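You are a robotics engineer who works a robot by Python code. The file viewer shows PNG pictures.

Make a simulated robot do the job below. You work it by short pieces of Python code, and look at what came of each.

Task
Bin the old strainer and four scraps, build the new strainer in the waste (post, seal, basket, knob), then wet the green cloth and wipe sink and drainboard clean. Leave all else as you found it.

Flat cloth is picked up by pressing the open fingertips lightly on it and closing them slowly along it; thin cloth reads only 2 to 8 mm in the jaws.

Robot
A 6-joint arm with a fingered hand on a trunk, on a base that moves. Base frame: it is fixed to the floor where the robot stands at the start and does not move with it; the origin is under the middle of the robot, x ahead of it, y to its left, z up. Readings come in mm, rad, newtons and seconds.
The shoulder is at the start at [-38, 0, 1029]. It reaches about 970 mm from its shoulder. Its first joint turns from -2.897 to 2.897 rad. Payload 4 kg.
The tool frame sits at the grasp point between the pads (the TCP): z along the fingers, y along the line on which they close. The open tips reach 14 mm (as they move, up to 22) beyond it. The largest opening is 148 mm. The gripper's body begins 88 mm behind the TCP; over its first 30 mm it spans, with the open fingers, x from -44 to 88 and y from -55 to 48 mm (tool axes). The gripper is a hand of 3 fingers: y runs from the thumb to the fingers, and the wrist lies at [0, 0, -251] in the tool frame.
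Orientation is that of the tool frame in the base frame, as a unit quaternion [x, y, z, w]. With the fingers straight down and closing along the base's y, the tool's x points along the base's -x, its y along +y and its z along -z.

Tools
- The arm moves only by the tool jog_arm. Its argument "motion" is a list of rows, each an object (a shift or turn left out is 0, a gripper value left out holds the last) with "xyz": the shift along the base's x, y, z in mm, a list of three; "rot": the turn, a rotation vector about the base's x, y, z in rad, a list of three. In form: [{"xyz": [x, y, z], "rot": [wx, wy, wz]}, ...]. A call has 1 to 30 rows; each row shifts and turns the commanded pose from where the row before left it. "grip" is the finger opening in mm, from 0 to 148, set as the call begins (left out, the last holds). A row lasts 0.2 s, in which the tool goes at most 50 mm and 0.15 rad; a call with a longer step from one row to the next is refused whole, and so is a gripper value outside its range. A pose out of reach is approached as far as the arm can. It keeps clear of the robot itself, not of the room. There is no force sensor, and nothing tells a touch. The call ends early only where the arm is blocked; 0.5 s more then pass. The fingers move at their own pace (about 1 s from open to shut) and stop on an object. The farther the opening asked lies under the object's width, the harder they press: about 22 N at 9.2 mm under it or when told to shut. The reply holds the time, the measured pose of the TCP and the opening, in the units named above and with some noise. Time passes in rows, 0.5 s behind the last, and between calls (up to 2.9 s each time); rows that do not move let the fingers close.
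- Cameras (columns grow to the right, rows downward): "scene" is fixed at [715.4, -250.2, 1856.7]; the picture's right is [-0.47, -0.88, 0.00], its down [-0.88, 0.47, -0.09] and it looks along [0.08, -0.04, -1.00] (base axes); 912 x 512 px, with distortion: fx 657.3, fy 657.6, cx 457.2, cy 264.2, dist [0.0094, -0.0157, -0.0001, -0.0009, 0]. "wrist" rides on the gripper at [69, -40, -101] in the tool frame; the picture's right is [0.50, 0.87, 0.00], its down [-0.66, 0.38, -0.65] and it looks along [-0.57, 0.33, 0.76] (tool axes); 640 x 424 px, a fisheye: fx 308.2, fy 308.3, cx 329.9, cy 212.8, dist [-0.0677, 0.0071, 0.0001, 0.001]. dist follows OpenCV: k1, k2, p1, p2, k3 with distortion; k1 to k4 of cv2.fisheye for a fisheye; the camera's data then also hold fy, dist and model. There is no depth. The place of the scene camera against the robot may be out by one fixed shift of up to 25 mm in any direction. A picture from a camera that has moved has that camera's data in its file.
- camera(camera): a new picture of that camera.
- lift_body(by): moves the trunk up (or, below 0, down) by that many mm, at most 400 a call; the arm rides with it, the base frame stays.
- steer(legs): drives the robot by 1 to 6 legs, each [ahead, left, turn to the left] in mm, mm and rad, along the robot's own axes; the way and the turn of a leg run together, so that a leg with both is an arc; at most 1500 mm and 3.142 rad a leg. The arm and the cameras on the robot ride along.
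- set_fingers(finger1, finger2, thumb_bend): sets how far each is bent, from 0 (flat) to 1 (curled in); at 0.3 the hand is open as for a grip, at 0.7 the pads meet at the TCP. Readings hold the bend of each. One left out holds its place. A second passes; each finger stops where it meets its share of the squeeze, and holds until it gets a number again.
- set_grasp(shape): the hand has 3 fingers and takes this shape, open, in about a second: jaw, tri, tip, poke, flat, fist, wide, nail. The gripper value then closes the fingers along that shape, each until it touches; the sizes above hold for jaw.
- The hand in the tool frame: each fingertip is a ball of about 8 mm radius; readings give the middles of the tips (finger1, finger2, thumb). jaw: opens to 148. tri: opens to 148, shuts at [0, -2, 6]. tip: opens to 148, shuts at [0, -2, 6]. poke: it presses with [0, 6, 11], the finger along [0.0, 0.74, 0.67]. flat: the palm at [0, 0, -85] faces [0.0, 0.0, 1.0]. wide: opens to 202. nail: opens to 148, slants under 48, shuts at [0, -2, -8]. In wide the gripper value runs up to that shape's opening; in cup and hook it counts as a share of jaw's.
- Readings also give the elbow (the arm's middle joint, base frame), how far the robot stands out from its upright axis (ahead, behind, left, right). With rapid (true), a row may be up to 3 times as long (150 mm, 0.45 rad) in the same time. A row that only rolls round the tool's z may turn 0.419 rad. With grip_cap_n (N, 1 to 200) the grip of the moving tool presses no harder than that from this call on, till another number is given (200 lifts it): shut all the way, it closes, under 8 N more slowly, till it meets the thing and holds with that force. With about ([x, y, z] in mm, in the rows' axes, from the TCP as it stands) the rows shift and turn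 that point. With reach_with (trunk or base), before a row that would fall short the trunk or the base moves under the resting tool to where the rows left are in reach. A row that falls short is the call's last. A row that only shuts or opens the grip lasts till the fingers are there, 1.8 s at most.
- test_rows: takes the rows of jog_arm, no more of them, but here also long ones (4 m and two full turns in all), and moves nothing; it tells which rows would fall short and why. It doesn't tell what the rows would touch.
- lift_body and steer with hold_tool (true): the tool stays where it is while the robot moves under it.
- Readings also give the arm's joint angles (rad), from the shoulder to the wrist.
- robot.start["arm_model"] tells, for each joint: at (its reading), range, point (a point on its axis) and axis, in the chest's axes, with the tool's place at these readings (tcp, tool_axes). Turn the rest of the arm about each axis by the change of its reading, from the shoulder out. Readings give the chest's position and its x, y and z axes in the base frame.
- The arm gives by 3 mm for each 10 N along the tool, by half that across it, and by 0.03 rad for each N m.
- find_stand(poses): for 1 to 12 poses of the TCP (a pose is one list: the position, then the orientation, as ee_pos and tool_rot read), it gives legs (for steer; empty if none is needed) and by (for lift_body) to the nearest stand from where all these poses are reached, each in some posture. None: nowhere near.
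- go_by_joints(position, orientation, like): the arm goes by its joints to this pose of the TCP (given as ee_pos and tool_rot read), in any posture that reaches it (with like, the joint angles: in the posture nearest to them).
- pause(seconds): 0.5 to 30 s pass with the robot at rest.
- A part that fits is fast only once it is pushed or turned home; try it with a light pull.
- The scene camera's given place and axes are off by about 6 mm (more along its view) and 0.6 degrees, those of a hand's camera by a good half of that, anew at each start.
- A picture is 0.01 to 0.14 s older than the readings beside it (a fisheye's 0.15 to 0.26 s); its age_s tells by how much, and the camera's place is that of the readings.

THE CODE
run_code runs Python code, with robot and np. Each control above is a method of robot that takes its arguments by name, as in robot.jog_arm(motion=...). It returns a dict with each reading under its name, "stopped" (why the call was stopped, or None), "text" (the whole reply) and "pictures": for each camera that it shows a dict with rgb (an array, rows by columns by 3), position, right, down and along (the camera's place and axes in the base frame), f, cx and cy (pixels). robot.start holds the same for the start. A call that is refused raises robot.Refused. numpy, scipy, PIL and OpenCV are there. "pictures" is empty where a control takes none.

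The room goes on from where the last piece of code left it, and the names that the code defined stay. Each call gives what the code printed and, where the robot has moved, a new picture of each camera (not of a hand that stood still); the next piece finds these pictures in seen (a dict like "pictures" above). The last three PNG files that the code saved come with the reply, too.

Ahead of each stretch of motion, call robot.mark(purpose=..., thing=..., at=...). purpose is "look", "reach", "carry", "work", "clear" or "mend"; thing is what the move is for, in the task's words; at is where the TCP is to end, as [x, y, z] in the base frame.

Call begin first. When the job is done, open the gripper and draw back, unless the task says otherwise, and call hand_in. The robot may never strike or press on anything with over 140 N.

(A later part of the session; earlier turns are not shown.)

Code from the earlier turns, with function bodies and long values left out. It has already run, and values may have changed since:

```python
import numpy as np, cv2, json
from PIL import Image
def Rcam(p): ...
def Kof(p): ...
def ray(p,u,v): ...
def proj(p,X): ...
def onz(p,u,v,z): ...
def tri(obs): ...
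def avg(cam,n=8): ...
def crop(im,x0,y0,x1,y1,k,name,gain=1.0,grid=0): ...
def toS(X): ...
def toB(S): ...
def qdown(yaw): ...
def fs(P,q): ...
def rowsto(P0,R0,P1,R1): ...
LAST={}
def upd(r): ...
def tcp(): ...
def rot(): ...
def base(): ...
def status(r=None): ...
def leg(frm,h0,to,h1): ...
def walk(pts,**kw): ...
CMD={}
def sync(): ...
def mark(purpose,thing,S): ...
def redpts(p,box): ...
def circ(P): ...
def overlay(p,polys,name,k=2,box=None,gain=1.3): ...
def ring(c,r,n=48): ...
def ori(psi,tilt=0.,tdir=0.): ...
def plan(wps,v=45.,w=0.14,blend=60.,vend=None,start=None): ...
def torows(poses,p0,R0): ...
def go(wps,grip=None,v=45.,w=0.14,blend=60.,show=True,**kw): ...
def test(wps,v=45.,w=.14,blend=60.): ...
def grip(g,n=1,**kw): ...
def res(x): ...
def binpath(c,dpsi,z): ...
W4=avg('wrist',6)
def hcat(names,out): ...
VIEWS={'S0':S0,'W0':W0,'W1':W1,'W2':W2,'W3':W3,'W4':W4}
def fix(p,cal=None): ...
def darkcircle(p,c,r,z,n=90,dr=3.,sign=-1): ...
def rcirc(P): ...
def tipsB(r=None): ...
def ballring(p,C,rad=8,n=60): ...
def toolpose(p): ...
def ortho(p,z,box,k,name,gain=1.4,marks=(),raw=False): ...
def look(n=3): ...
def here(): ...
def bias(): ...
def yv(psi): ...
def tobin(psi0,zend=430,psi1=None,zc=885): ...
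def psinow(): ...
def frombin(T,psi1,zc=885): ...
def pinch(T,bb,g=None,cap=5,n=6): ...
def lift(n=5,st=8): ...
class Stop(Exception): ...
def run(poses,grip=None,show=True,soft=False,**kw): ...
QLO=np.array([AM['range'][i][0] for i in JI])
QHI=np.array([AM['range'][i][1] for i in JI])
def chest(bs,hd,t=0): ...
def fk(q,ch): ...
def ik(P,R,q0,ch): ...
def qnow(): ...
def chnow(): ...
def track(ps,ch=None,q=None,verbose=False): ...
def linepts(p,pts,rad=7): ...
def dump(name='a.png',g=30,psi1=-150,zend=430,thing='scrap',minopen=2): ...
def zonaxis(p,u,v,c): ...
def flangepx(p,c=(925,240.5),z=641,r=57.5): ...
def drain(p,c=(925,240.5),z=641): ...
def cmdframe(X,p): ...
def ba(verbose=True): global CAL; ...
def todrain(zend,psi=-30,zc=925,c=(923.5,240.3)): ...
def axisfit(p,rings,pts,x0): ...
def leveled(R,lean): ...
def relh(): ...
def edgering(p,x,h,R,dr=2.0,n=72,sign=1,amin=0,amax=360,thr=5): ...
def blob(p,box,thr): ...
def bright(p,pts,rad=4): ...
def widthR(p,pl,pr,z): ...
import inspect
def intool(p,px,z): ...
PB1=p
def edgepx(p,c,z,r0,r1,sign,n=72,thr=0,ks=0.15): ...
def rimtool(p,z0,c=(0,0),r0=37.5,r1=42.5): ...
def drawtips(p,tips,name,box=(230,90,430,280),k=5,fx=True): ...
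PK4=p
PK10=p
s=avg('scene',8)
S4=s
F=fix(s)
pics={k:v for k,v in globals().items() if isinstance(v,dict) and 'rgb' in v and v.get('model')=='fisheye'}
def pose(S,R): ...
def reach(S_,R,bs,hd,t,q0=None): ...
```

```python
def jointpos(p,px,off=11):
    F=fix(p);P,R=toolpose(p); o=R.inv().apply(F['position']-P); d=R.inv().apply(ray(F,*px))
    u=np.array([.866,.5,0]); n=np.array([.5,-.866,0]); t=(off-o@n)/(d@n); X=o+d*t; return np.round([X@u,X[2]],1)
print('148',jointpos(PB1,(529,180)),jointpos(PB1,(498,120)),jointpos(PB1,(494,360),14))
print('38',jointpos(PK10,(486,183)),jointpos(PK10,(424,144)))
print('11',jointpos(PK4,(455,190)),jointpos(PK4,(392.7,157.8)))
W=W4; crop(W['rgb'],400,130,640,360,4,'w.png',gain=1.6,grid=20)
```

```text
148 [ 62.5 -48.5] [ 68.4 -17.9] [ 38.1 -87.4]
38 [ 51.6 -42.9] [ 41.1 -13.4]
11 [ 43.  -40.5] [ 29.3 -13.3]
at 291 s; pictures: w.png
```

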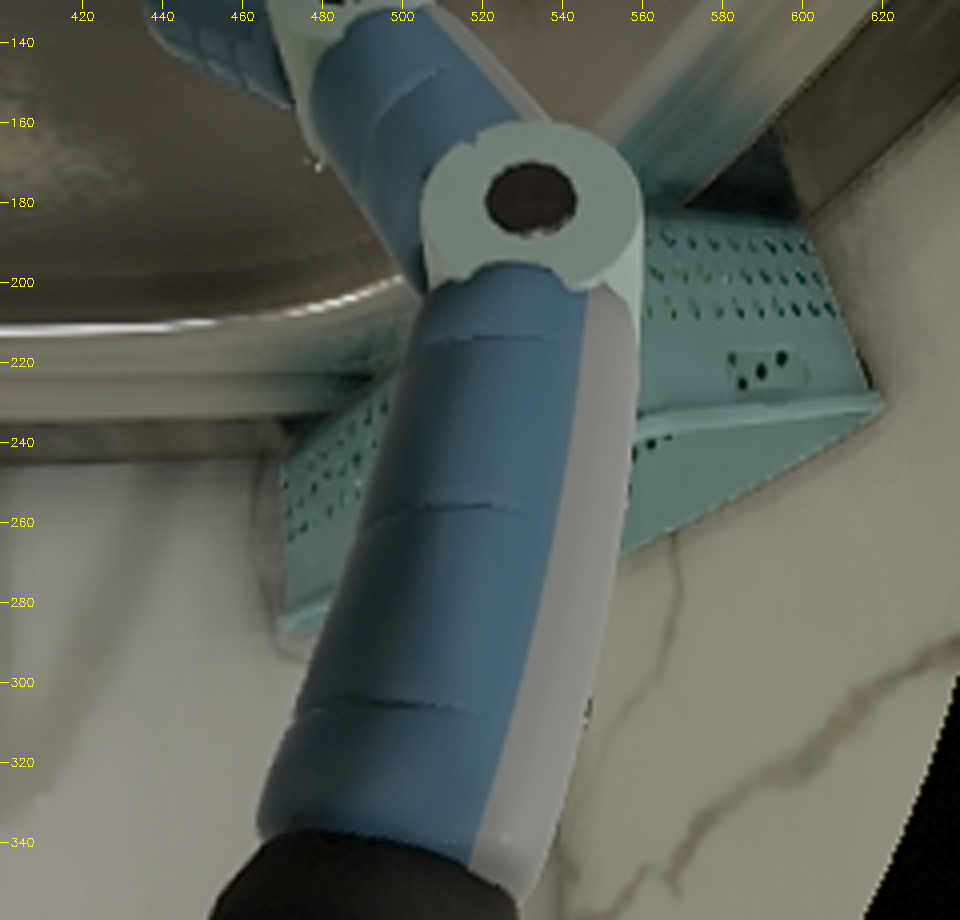

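```python
def tri2(obs):
    Am=np.zeros((3,3));b=np.zeros(3)
    for p,px in obs:
        F=fix(p);d=ray(F,*px);d=d/np.linalg.norm(d);M=np.eye(3)-np.outer(d,d);Am+=M;b+=M@F['position']
    X=np.linalg.solve(Am,b)
    return toS(X),[round(float(np.linalg.norm(np.cross(X-fix(p)['position'],ray(fix(p),*px)))),1) for p,px in obs]
print(tri2([(W4,(618,230)),(S4,(71,209))]),tri2([(W4,(470,287)),(S4,(183,26))]))
for z in (915,925,935,945):
    print(z,'front rim',toS(onz(fix(W4),575,232,z)),toS(onz(fix(S4),130,211,z)))
```

```text
(array([967.7, 593.2, 915.4]), [1.4, 1.4]) (array([1222.2,  426.4,  921.7]), [0.1, 0.1])
915 front rim [966.2 469.1 915. ] [958.4 511.6 915. ]
925 front rim [938.6 437.  925. ] [956.3 506.8 925. ]
935 front rim [911.  404.9 935. ] [954.3 502.  935. ]
945 front rim [883.3 372.8 945. ] [952.2 497.2 945. ]
at 291 s; pictures: none, as the robot has not moved
```

```python
c=toS(CMD['p'])
wps=[([c[0],c[1],860],ori(-45)),([905,168,985],ori(-30))]
ps=plan(wps); track(ps,verbose=True)
mark('reach','green cloth',[905,500,985])
run(ps,grip=76,grip_cap_n=200)
walk([(402,282,0)])
print(LAST['text'])
p=look(3); PC1=p
crop(p['rgb'],0,0,640,424,2,'w.png',gain=1.5,grid=40)
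```

```text
rows 8 err 0.0 margin [2.37, 1.18, 1.18, 2.75, 0.76, 2.39] maxstep [0.02, 0.07, 0.03, 0.01, 0.07, 0.1] end [-0.41, 0.44, 1.28, -0.08, 1.25, -0.61]
t 293.0 stop None tcpS [903.  165.9 985.4] psi -30.2 zaxis [    0.     0. -1000.] open 75.5 baseS [399.3 -50.2] h 0.1 q [-0.412, 0.436, 0.0, 1.292, -0.08, 1.244, -0.614]
   err [-2.  -2.1  0.4] rows 8
t 296.5 stop None tcpS [904.2 500.2 985.1] psi -29.9 zaxis [   -2.     0. -1000.] open 75.5 baseS [399.6 280.2] h 0.4 q [-0.412, 0.436, 0.0, 1.293, -0.08, 1.243, -0.614]
clock: 296.5
ee_pos: [1030.0, 82.9, 985.1]
tool_rot: [0.456, 0.89, 0.0, -0.001]
opening: 75.5
shape: jaw
bend: [0.5, 0.5, 0.49]
fingertips: [[40.8, 22.7, 5.3], [-40.0, 23.0, 6.4], [-0.1, -46.3, 5.9]]
joint angles: [-0.412, 0.436, 0.0, 1.293, -0.08, 1.243, -0.614]
elbow: [693.0, 81.1, 1312.7]
trunk travel left (down, up): [-177.0, 139.0]
robot x, y, heading: [479.6, 90.5, -0.418]
stands out: [582.0, 313.0, 349.0, 260.0]
chest position: [419.1, 119.2, 1032.5]
chest axes: [[0.8972, -0.4002, -0.1867], [0.4075, 0.9132, 0.0004], [0.1703, -0.0764, 0.9824]]
at 297 s; pictures: scene, wrist, w.png
```

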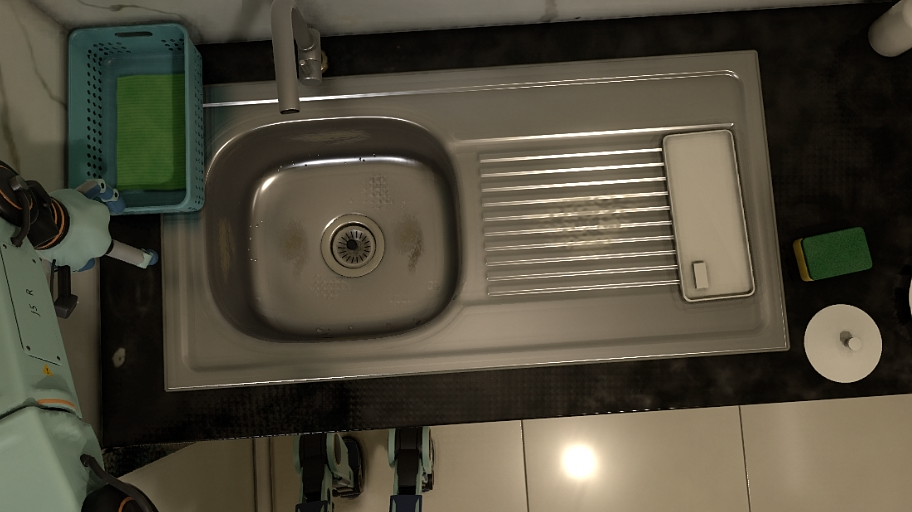

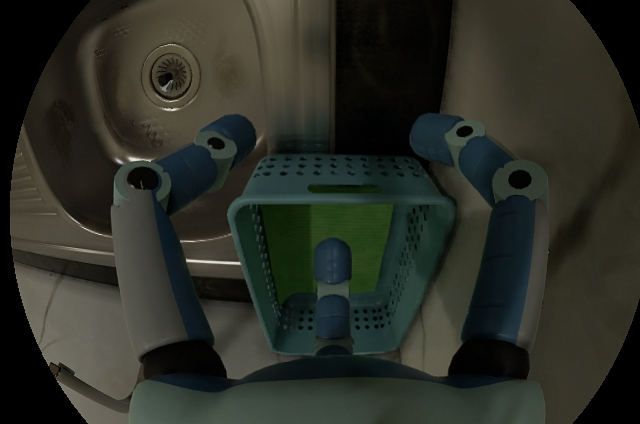

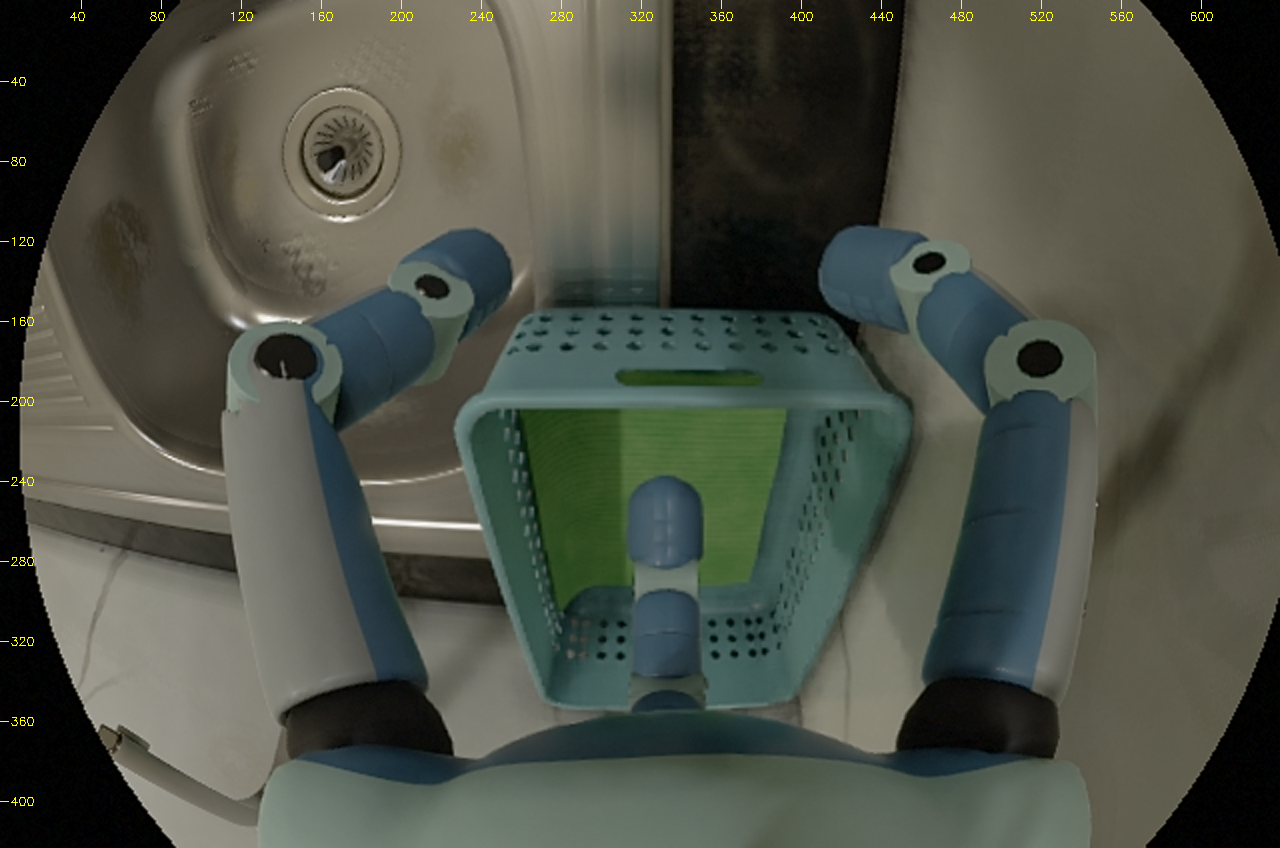

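```python
s=avg('scene',6); S5=s
print('cloth BL corner',tri2([(p,(374,290.5)),(s,(116.8,77))]))
print('rim FR',tri2([(p,(231,203)),(s,(184,206))]),'rim FL',tri2([(p,(452,201)),(s,(72,209))]),'rim BR',tri2([(p,(274,351)),(s,(183,26))]),'rim BL',tri2([(p,(397,349)),(s,(72,31))]))
ortho(p,919,(930,1250,400,620),3,'o1.png',gain=1.6); ortho(p,842,(930,1250,400,620),3,'o2.png',gain=1.6)
ortho(s,842,(930,1250,400,620),3,'o3.png',gain=1.6)
Image.fromarray(np.hstack([np.array(Image.open(f)) for f in ('o1.png','o2.png','o3.png')])).save('o.png')
import os
for f in ('o1.png','o2.png','o3.png'): os.remove(f)
```

```text
cloth BL corner (array([1185.7,  561.6,  840.4]), [1.4, 1.4])
rim FR (array([957.7, 430.3, 927.5]), [0.4, 0.4]) rim FL (array([966.8, 592.8, 913.2]), [0.9, 0.9]) rim BR (array([1220.5,  424.1,  922.2]), [2.2, 2.2]) rim BL (array([1228.8,  591.5,  914.4]), [1.5, 1.5])
at 297 s; pictures: o.png
```

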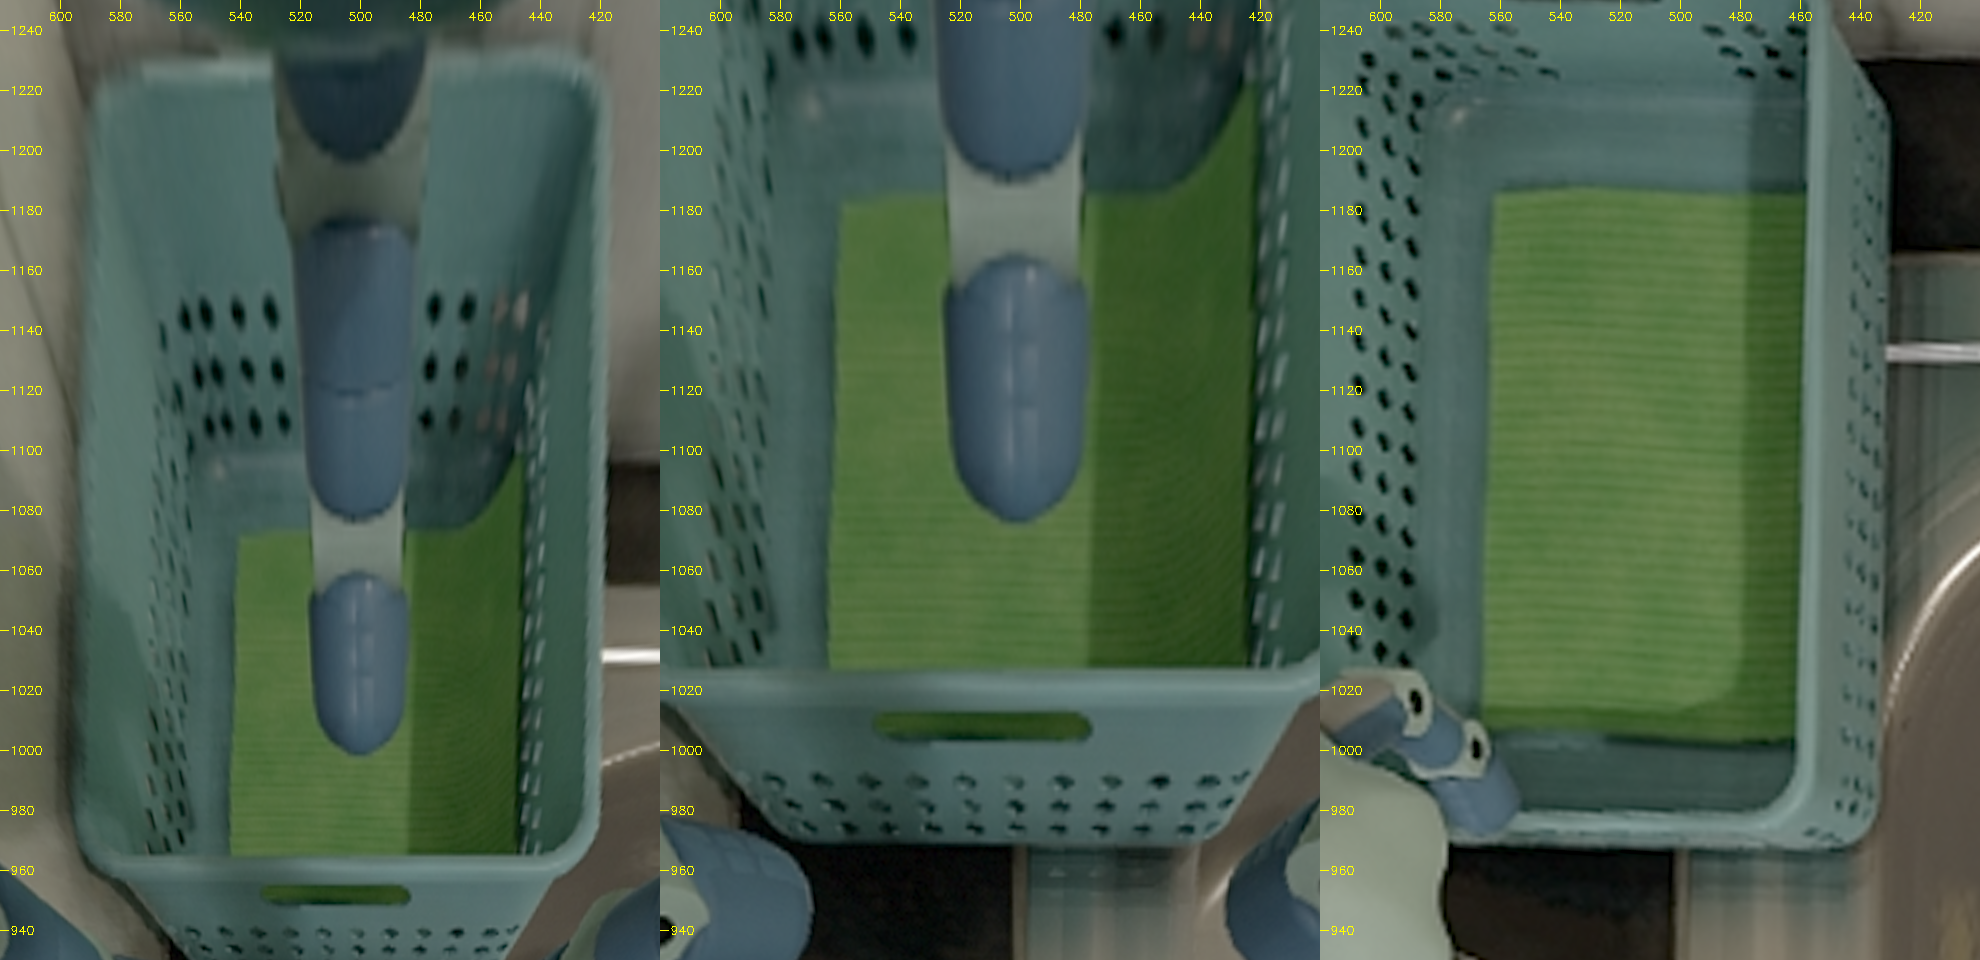

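```python
wps=[([1035,505,972],ori(-30,7,18)),([1043,505,875],ori(-30,1.5,18),25)]
ps=plan(wps,blend=40); Q,e,m=track(ps,verbose=True); print(np.round(Q[:,2],2))
mark('reach','green cloth',[1043,505,875])
run(ps+[ps[-1]]*2)
p=look(3); PC2=p
crop(p['rgb'],0,0,640,424,2,'w.png',gain=1.7,grid=40)
```

```text
rows 8 err 0.0 margin [2.47, 1.04, 0.46, 2.78, 0.58, 2.29] maxstep [0.02, 0.12, 0.2, 0.0, 0.04, 0.03] end [-0.33, 1.02, 0.49, -0.06, 1.43, -0.71]
[1.2 1.1 0.8 0.7 0.6 0.6 0.5 0.5]
t 298.6 stop None tcpS [1040.7  506.1  873.4] psi -29.6 zaxis [   24.     9. -1000.] open 75.5 baseS [399.6 280.4] h 0.4 q [-0.326, 1.002, 0.0, 0.529, -0.061, 1.408, -0.717]
   err [-2.3  1.1 -1.6] rows 10
at 299 s; pictures: scene, wrist, w.png
```

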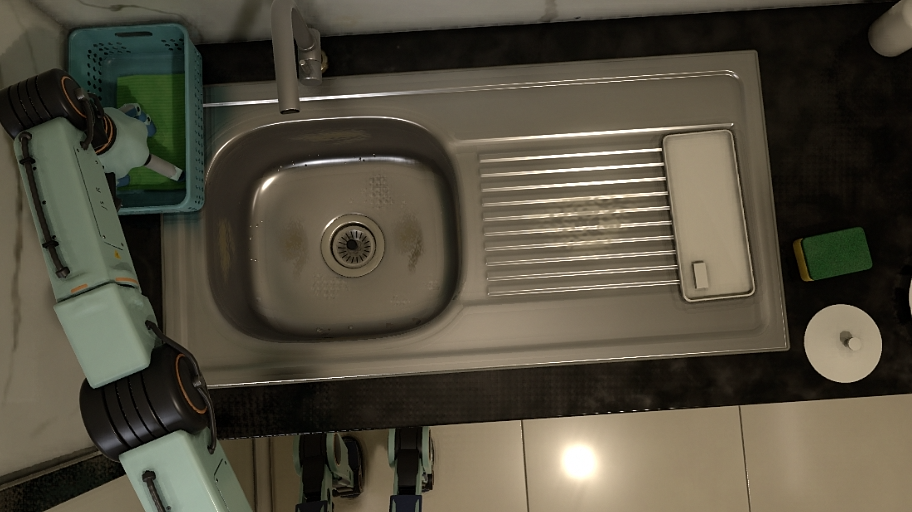

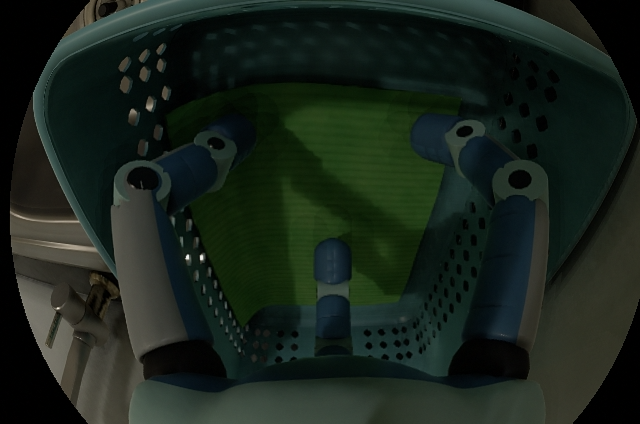

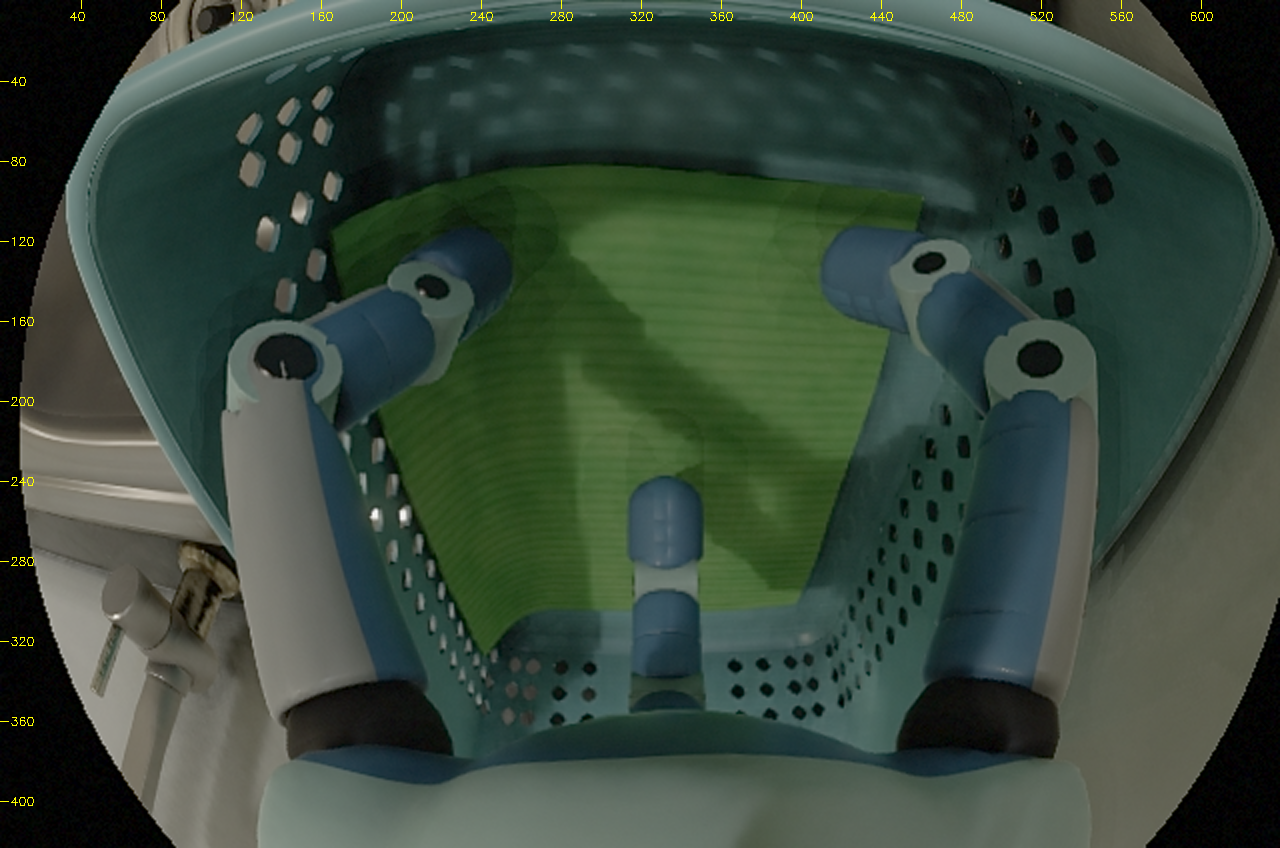

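```python
print('FL',tri2([(p,(461,97)),(S4,(116.5,189.3))]),'BL',tri2([(p,(399,302)),(S4,(116.8,77))]),'tool',toS(toolpose(p)[0]))
mark('reach','green cloth',[1044,504,856])
ps=plan([([1044,504,856],ori(-30,1.2,18),5)]); track(ps,verbose=True)
run(ps+[ps[-1]]*2)
print(LAST['fingertips'],here()[0])
p=look(2); crop(p['rgb'],160,60,520,320,3,'w.png',gain=1.9,grid=40)
```

```text
FL (array([1009.6,  569.2,  836.7]), [0.2, 0.2]) BL (array([1185.7,  562.6,  841.9]), [0.2, 0.2]) tool [1041.4  504.7  875. ]
rows 5 err 0.0 margin [2.54, 1.02, 0.47, 2.8, 0.59, 2.29] maxstep [0.0, 0.01, 0.0, 0.0, 0.01, 0.0] end [-0.32, 1.04, 0.51, -0.06, 1.4, -0.72]
t 300.1 stop None tcpS [1042.5  505.2  862.2] psi -29.7 zaxis [   24.     5. -1000.] open 75.6 baseS [399.6 280.4] h 0.4 q [-0.325, 1.033, 0.0, 0.504, -0.063, 1.403, -0.719]
   err [-1.5  1.2  6.2] rows 7
[[40.2, 23.3, 4.6], [-40.0, 23.0, 6.4], [-0.1, -46.3, 5.9]] [1042.9  504.1  861.2]
at 300 s; pictures: scene, wrist, w.png
```

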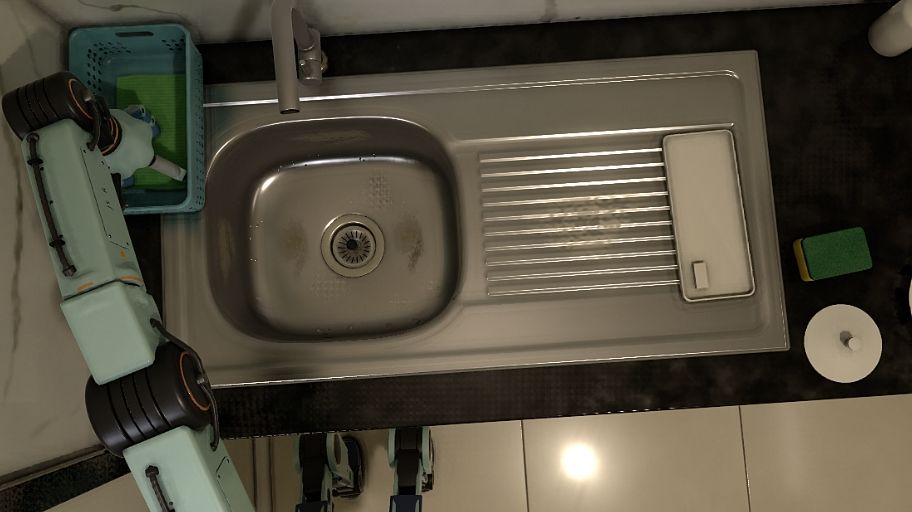

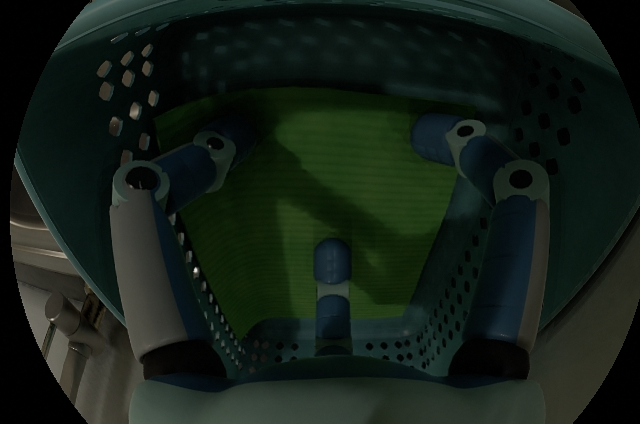

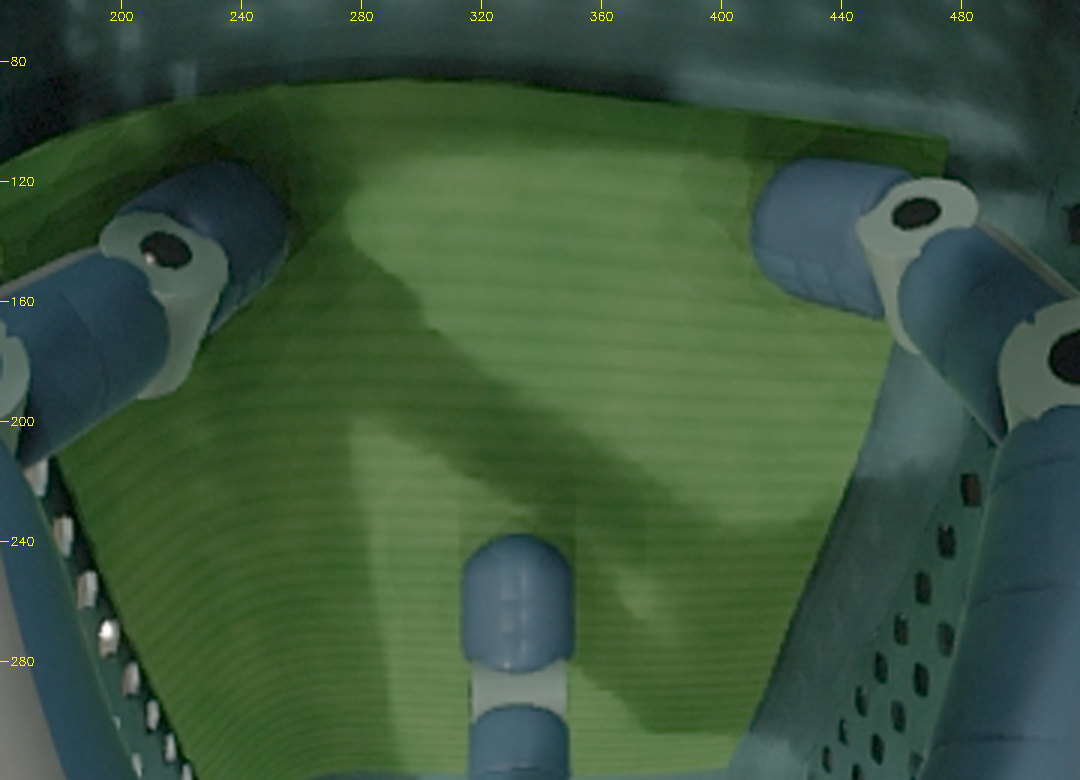

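```python
P=toB([1044,504,859.5])
run([(P,CMD['R'])]*12,grip=0,grip_cap_n=7)
print(LAST['fingertips'],here()[0])
p=look(2); crop(p['rgb'],160,60,520,320,3,'w.png',gain=1.9,grid=40)
```

```text
t 303.0 stop None tcpS [1043.5  503.4  861.2] psi -29.6 zaxis [   26.     7. -1000.] open 10.6 baseS [399.6 280.4] h 0.4 q [-0.323, 1.026, 0.0, 0.515, -0.061, 1.396, -0.721]
   err [-0.5 -0.6  1.7] rows 12
[[15.1, 8.7, 6.9], [-12.1, 7.1, 6.4], [0.1, -11.9, 5.7]] [1045.   505.3  860.4]
at 303 s; pictures: scene, wrist, w.png
```

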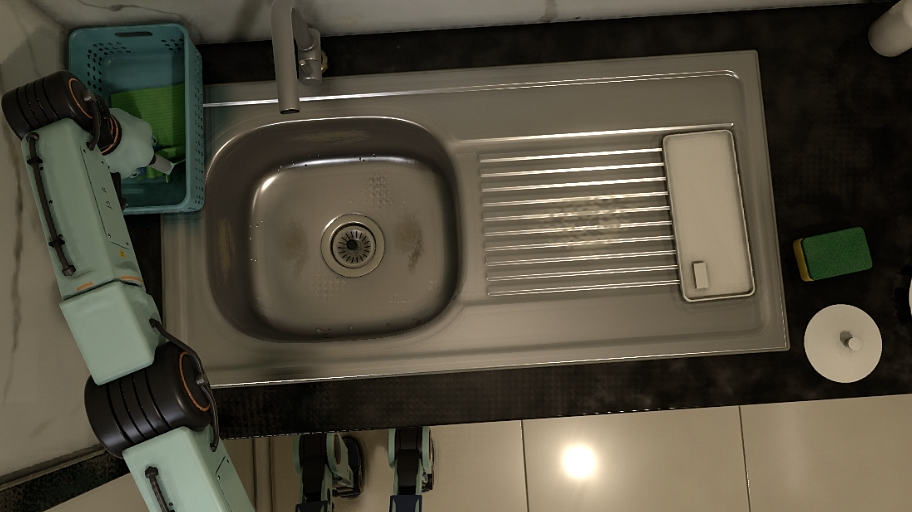

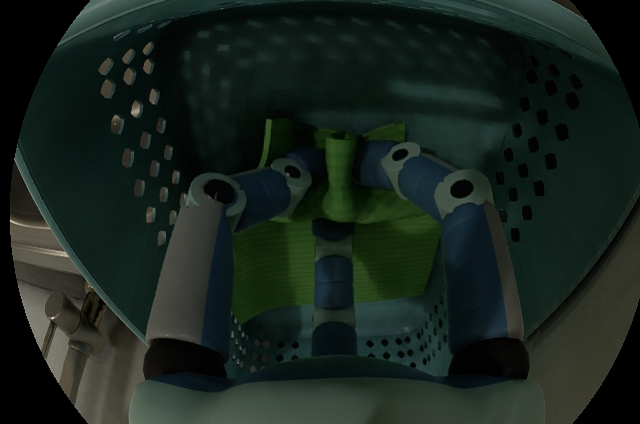

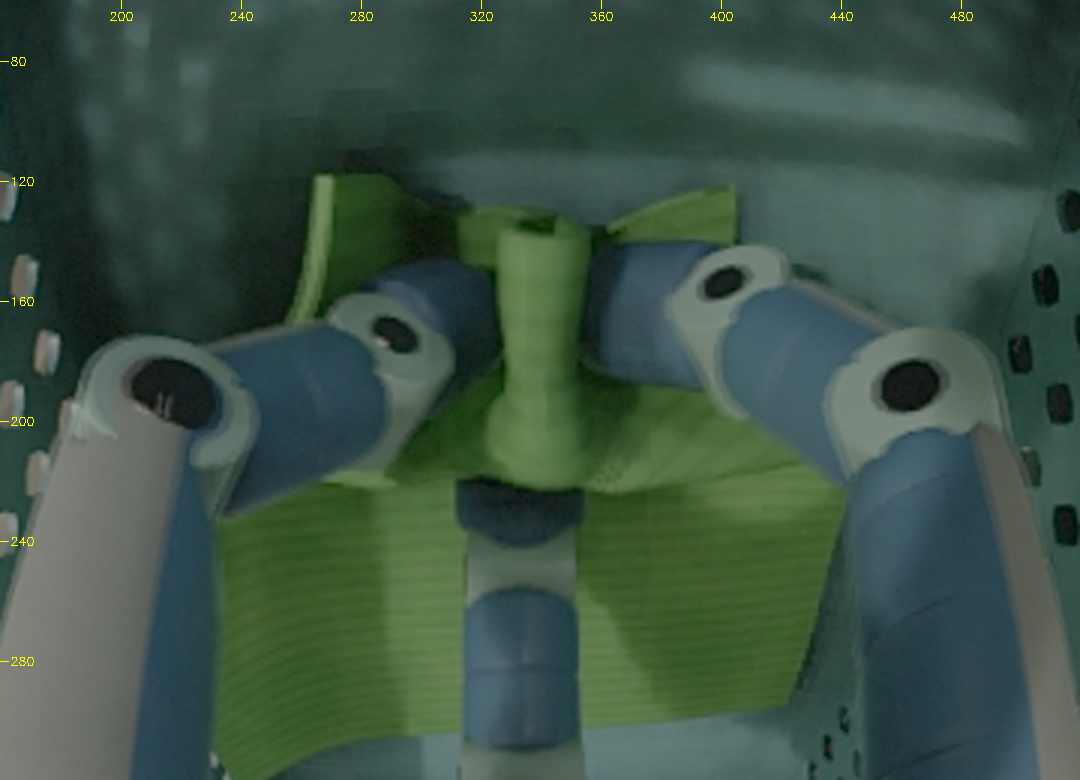

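```python
grip(0,n=2,grip_cap_n=200)
mark('carry','green cloth',[1030,502,985])
wps=[([1043,504,890],ori(-30,3,18),12),([1035,502,985],ori(-30,10,18),30)]
ps=plan(wps,blend=15); track(ps,verbose=True)
run(ps+[ps[-1]])
print(LAST['fingertips'])
```

```text
open 4.0 [[9.1, 6.3, 6.0], [-8.9, 5.3, 6.0], [-0.8, -8.8, 6.1]] [0.69, 0.69, 0.69] None
rows 7 err 0.0 margin [2.53, 1.04, 0.48, 2.8, 0.6, 2.29] maxstep [0.0, 0.08, 0.08, 0.0, 0.04, 0.0] end [-0.34, 0.72, 0.78, -0.07, 1.29, -0.7]
t 306.0 stop None tcpS [1035.8  502.2  983. ] psi -29.3 zaxis [ 162.   54. -985.] open 4.1 baseS [399.6 280.4] h 0.4 q [-0.337, 0.728, 0.0, 0.768, -0.066, 1.299, -0.709]
   err [ 0.8  0.2 -2. ] rows 8
[[9.9, 7.5, 6.2], [-8.9, 5.3, 6.0], [-0.8, -8.8, 6.1]]
at 306 s; pictures: scene, wrist
```

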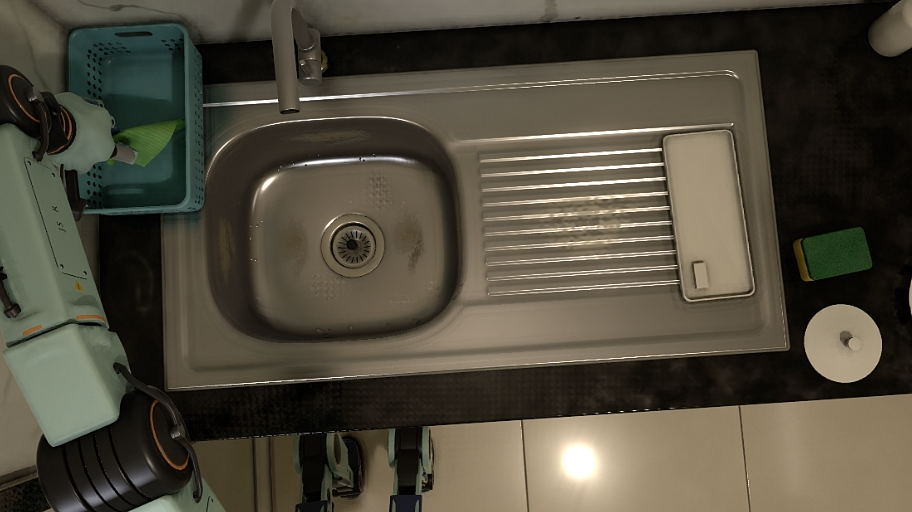

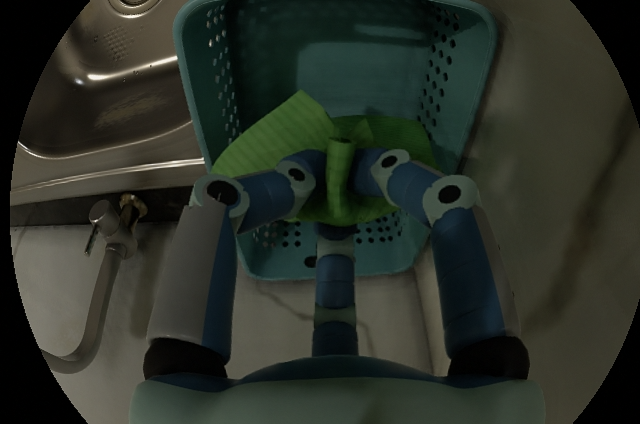

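```python
p=look(4); PC3=p
crop(p['rgb'],20,170,170,390,4.5,'w.png',gain=1.8,grid=10)
crop(PC2['rgb'],30,260,130,400,7,'w2.png',gain=1.8,grid=10)
s=avg('scene',10); crop(s['rgb'],260,0,350,125,8,'s.png',gain=1.4,grid=10)
```

```text
at 307 s; pictures: w.png, w2.png, s.png
```

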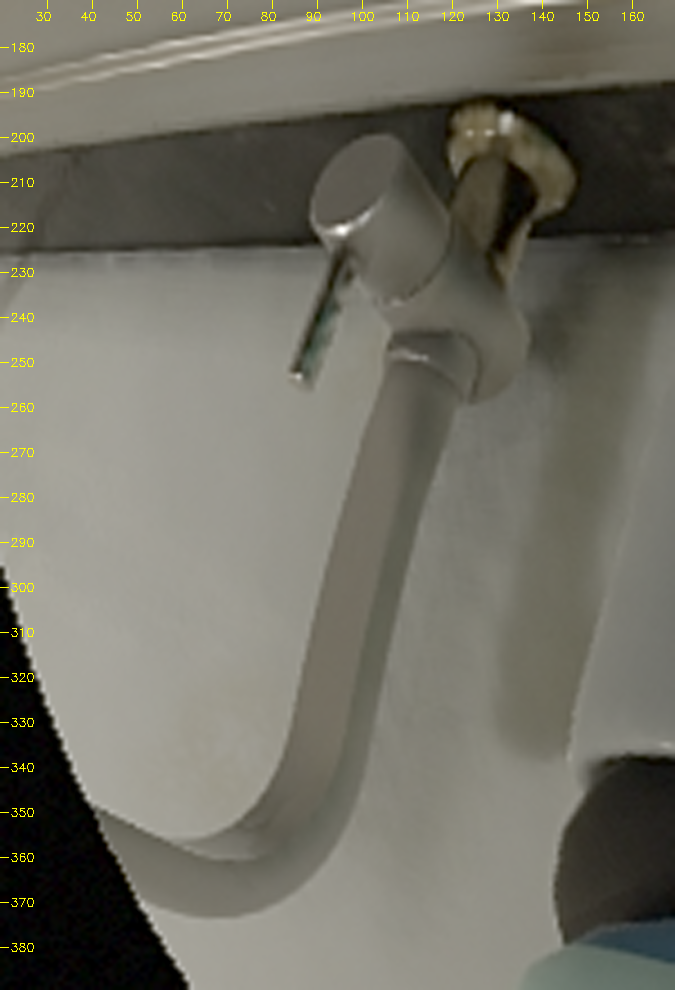

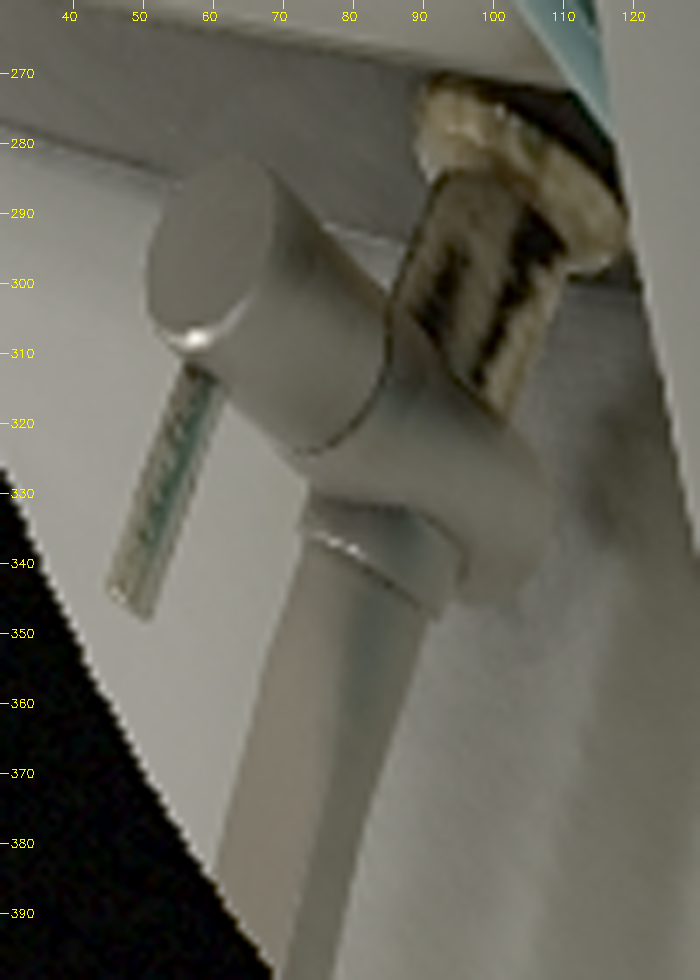

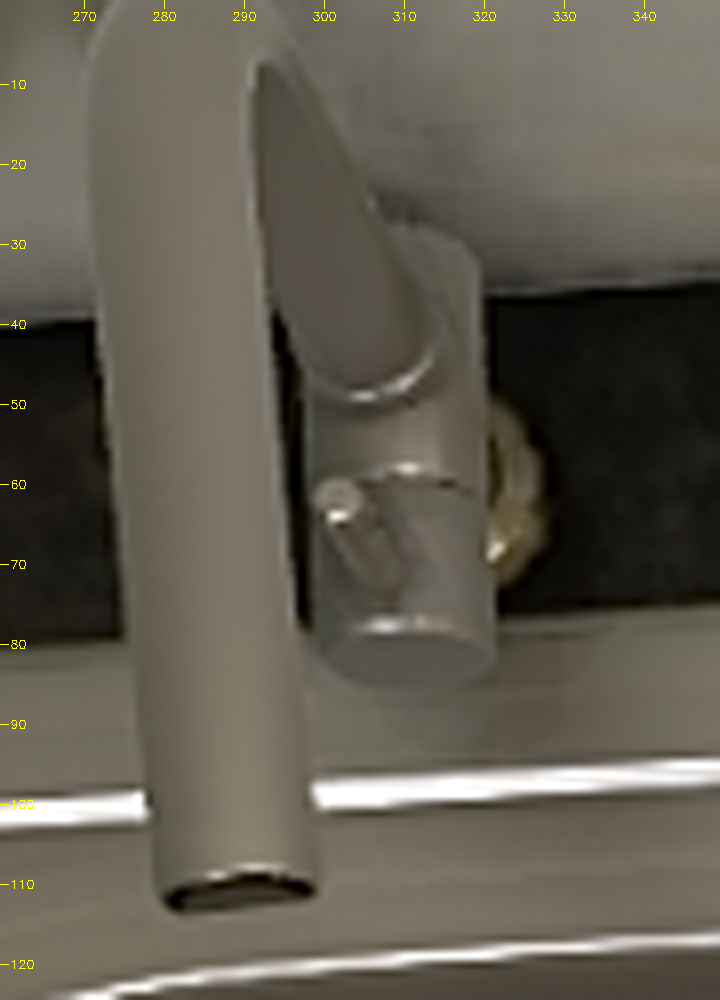

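```python
print('tip',tri2([(PC3,(86.5,254)),(PC2,(48,346)),(s,(301.7,61.5))]))
print('root',tri2([(PC3,(97,225)),(PC2,(59,312)),(s,(307.5,72))]))
print('face',tri2([(PC3,(98,210.5)),(PC2,(59.5,295)),(s,(310,81.5))]))
print('seam top',tri2([(PC3,(105,236.5)),(PC2,(73,324)),(s,(308,58.8))]))
print('outlet',tri2([(PC1,(54,370)),(s,(289.5,111))]))
def onl(p,px,l):
    F=fix(p);o=toS(F['position']);d=toS(ray(F,*px));return np.round(o+d*(l-o[1])/d[1])
print([onl(PC3,q,256).tolist() for q in [(113,254),(104,290),(92,335),(83,357),(68,366),(48,357)]])
print([onl(PC1,q,256).tolist() for q in [(54,370),(80,388),(110,403),(128,406)]])
print('stream foot px',proj(fix(s),toB([1048,256,647])))
ortho(S4 if 0 else s,647,(740,1120,30,460),2.4,'o.png',gain=1.3)
crop(PC1['rgb'],30,330,150,424,7,'w.png',gain=1.8,grid=10)
```

```text
tip (array([1149.2,  253.9,  944.1]), [0.6, 0.5, 0.1])
root (array([1148.4,  253.7,  906.6]), [0.5, 0.9, 0.4])
face (array([1140.1,  253.7,  892.4]), [0.9, 0.7, 0.2])
seam top (array([1170.2,  252.8,  905.4]), [1.3, 1.5, 1.0])
outlet (array([1035. ,  244.8, 1070.4]), [0.4, 0.4])
[[1191.0, 256.0, 917.0], [1194.0, 256.0, 963.0], [1191.0, 256.0, 1019.0], [1182.0, 256.0, 1048.0], [1161.0, 256.0, 1065.0], [1132.0, 256.0, 1066.0]]
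[[1025.0, 256.0, 1071.0], [1067.0, 256.0, 1071.0], [1122.0, 256.0, 1068.0], [1159.0, 256.0, 1059.0]]
stream foot px [[339.8 179. ]]
at 307 s; pictures: o.png, w.png
```

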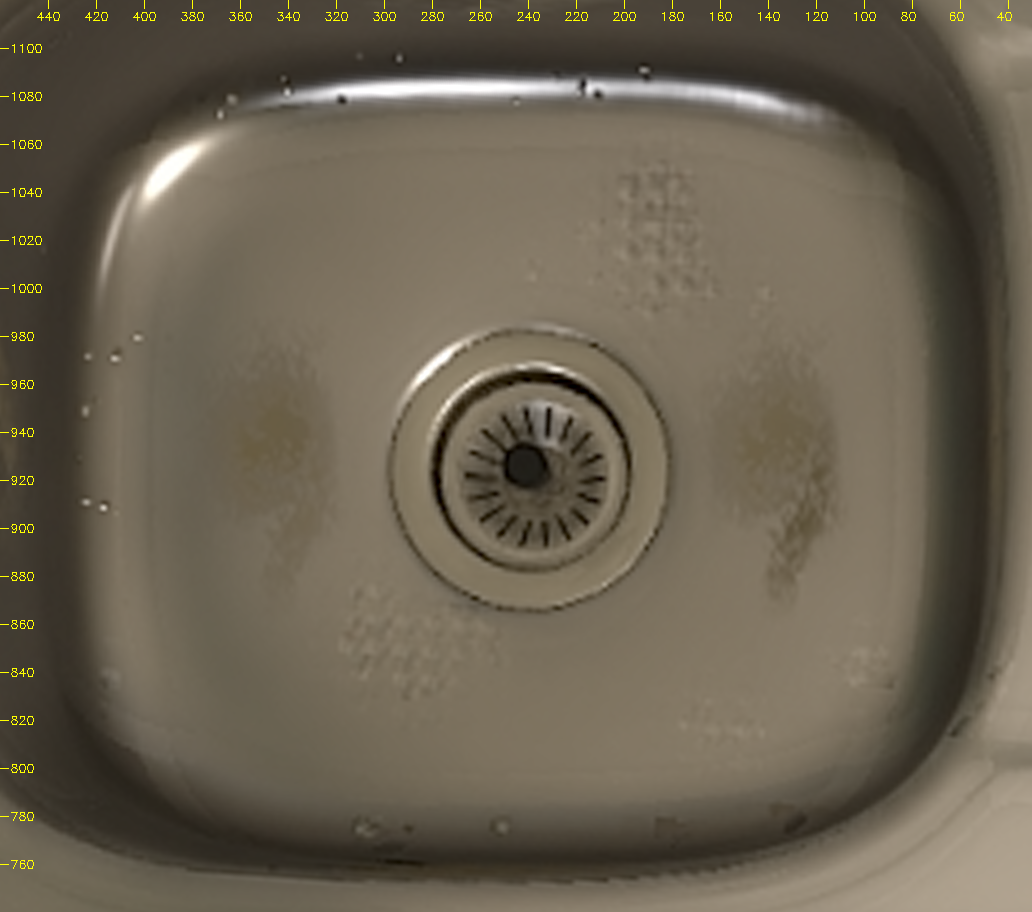

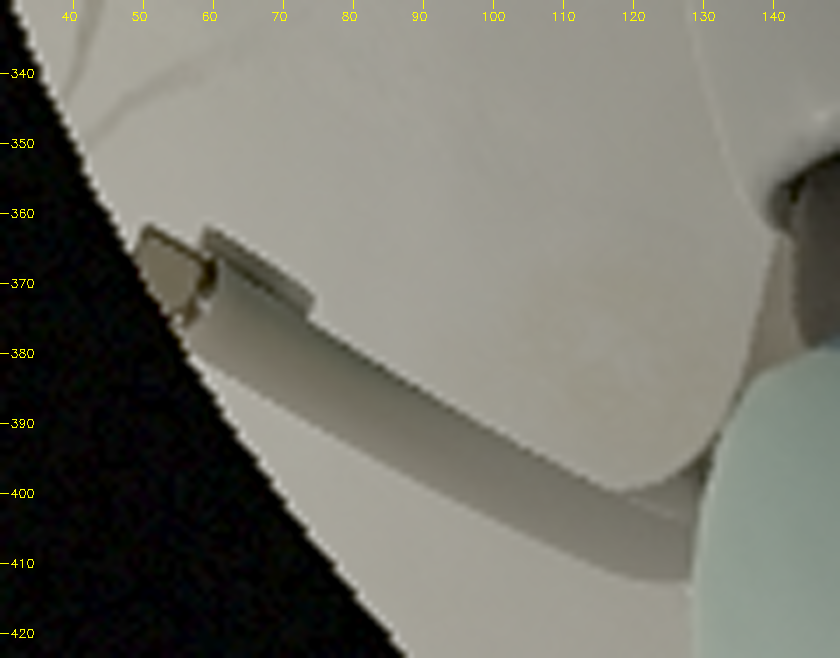

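```python
def segd(P,a,b):
    P=np.atleast_2d(P);a=np.array(a,float);b=np.array(b,float);t=np.clip((P-a)@(b-a)/((b-a)@(b-a)),0,1);return np.linalg.norm(P-a-t[:,None]*(b-a),axis=1)
def body(P,R,q=None,ch=None,op=10):
    "spheres (S frame centre, radius, name) of hand and arm"
    out=[]
    def add(t,r,n): out.append((toS(P+R.apply(t)),r,n))
    for z in (-105,-125): add([0,0,z],50,'palm')
    for z in (-160,-190,-215): add([0,0,z],42,'neck')
    add([0,0,-251],66,'wrist'); add([72,-42,-106],24,'cam'); add([55,-32,-130],18,'cam')
    rt=op/2+8; rp=np.interp(op,[0,11,38,148],[40,43,51.6,62.5]); rd=np.interp(op,[0,11,38,148],[25,29.3,41,68.4])
    for az,n in ((30,'f1'),(150,'f2'),(-90,'th')):
        u=np.array([np.cos(np.radians(az)),np.sin(np.radians(az)),0])
        add(u*rt+[0,0,7],9,n+'tip'); add(u*rd+[0,0,-13],11,n+'dip'); add(u*rp+[0,0,-42],13,n+'pip'); add(u*(rp+38)/2+[0,0,-65],13,n+'prox')
    if q is not None:
        pts=fk(q,ch or chnow())[2]; e=toS(pts[2]); w=toS(P+R.apply([0,0,-251]))
        for f in (.2,.4,.6,.8,1): out.append((w+(e-w)*f,58 if f<.9 else 75,'forearm'))
    return out
def d_tap(X):
    return np.minimum.reduce([segd(X,[1040,246,1068],[1175,253,1066])-15,segd(X,[1175,253,1060],[1193,254,1020])-14,segd(X,[1193,254,1020],[1193,254,835])-15,segd(X,[1152,254,892],[1205,254,892])-19])
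def clear(ps,fs,op=10,q0=None,ch=None,skip=()):
    Q,e,m=track(ps,ch=ch,q=q0,verbose=True); res={}
    for i,((P,R),q) in enumerate(zip(ps,Q)):
        B=[b for b in body(P,R,q,ch,op) if not any(k in b[2] for k in skip)]; X=np.array([b[0] for b in B]); r=np.array([b[1] for b in B])
        for nm,f in fs.items():
            d=f(X)-r;j=np.argmin(d)
            if nm not in res or d[j]<res[nm][0]: res[nm]=(round(float(d[j])),B[j][2],i)
    print(res); return Q
d_walls=lambda X: np.minimum(598-X[:,1],1225-X[:,0])
def d_teal(X):
    c=np.array([1093,509,878]);h=np.array([136,86,48]);q=np.abs(X-c)-h;return np.linalg.norm(np.maximum(q,0),axis=1)+np.minimum(q.max(1),0)
ortho(s,832,(720,1140,10,480),2.2,'o.png',gain=1.3)
wps=[([1005,490,1085],ori(-42,22,15)),([915,370,1065],ori(-70,16,5)),([940,205,900],ori(-110,15,0)),([1005,180,800],ori(-120,15,0),35),([1018,235,715],ori(-120,10,0),25),([1018,300,672],ori(-120,4,0),20)]
ps=plan(wps,blend=50); Q=clear(ps,dict(tap=d_tap,walls=d_walls,teal=d_teal))
```

```text
rows 24 err 0.0 margin [2.52, 1.06, 0.85, 2.72, 0.78, 2.35] maxstep [0.07, 0.14, 0.17, 0.04, 0.1, 0.11] end [-0.02, 1.0, 1.15, -0.01, 0.74, 0.56]
{'tap': (31, 'wrist', 16), 'walls': (50, 'wrist', 0), 'teal': (42, 'cam', 23)}
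at 307 s; pictures: o.png
```

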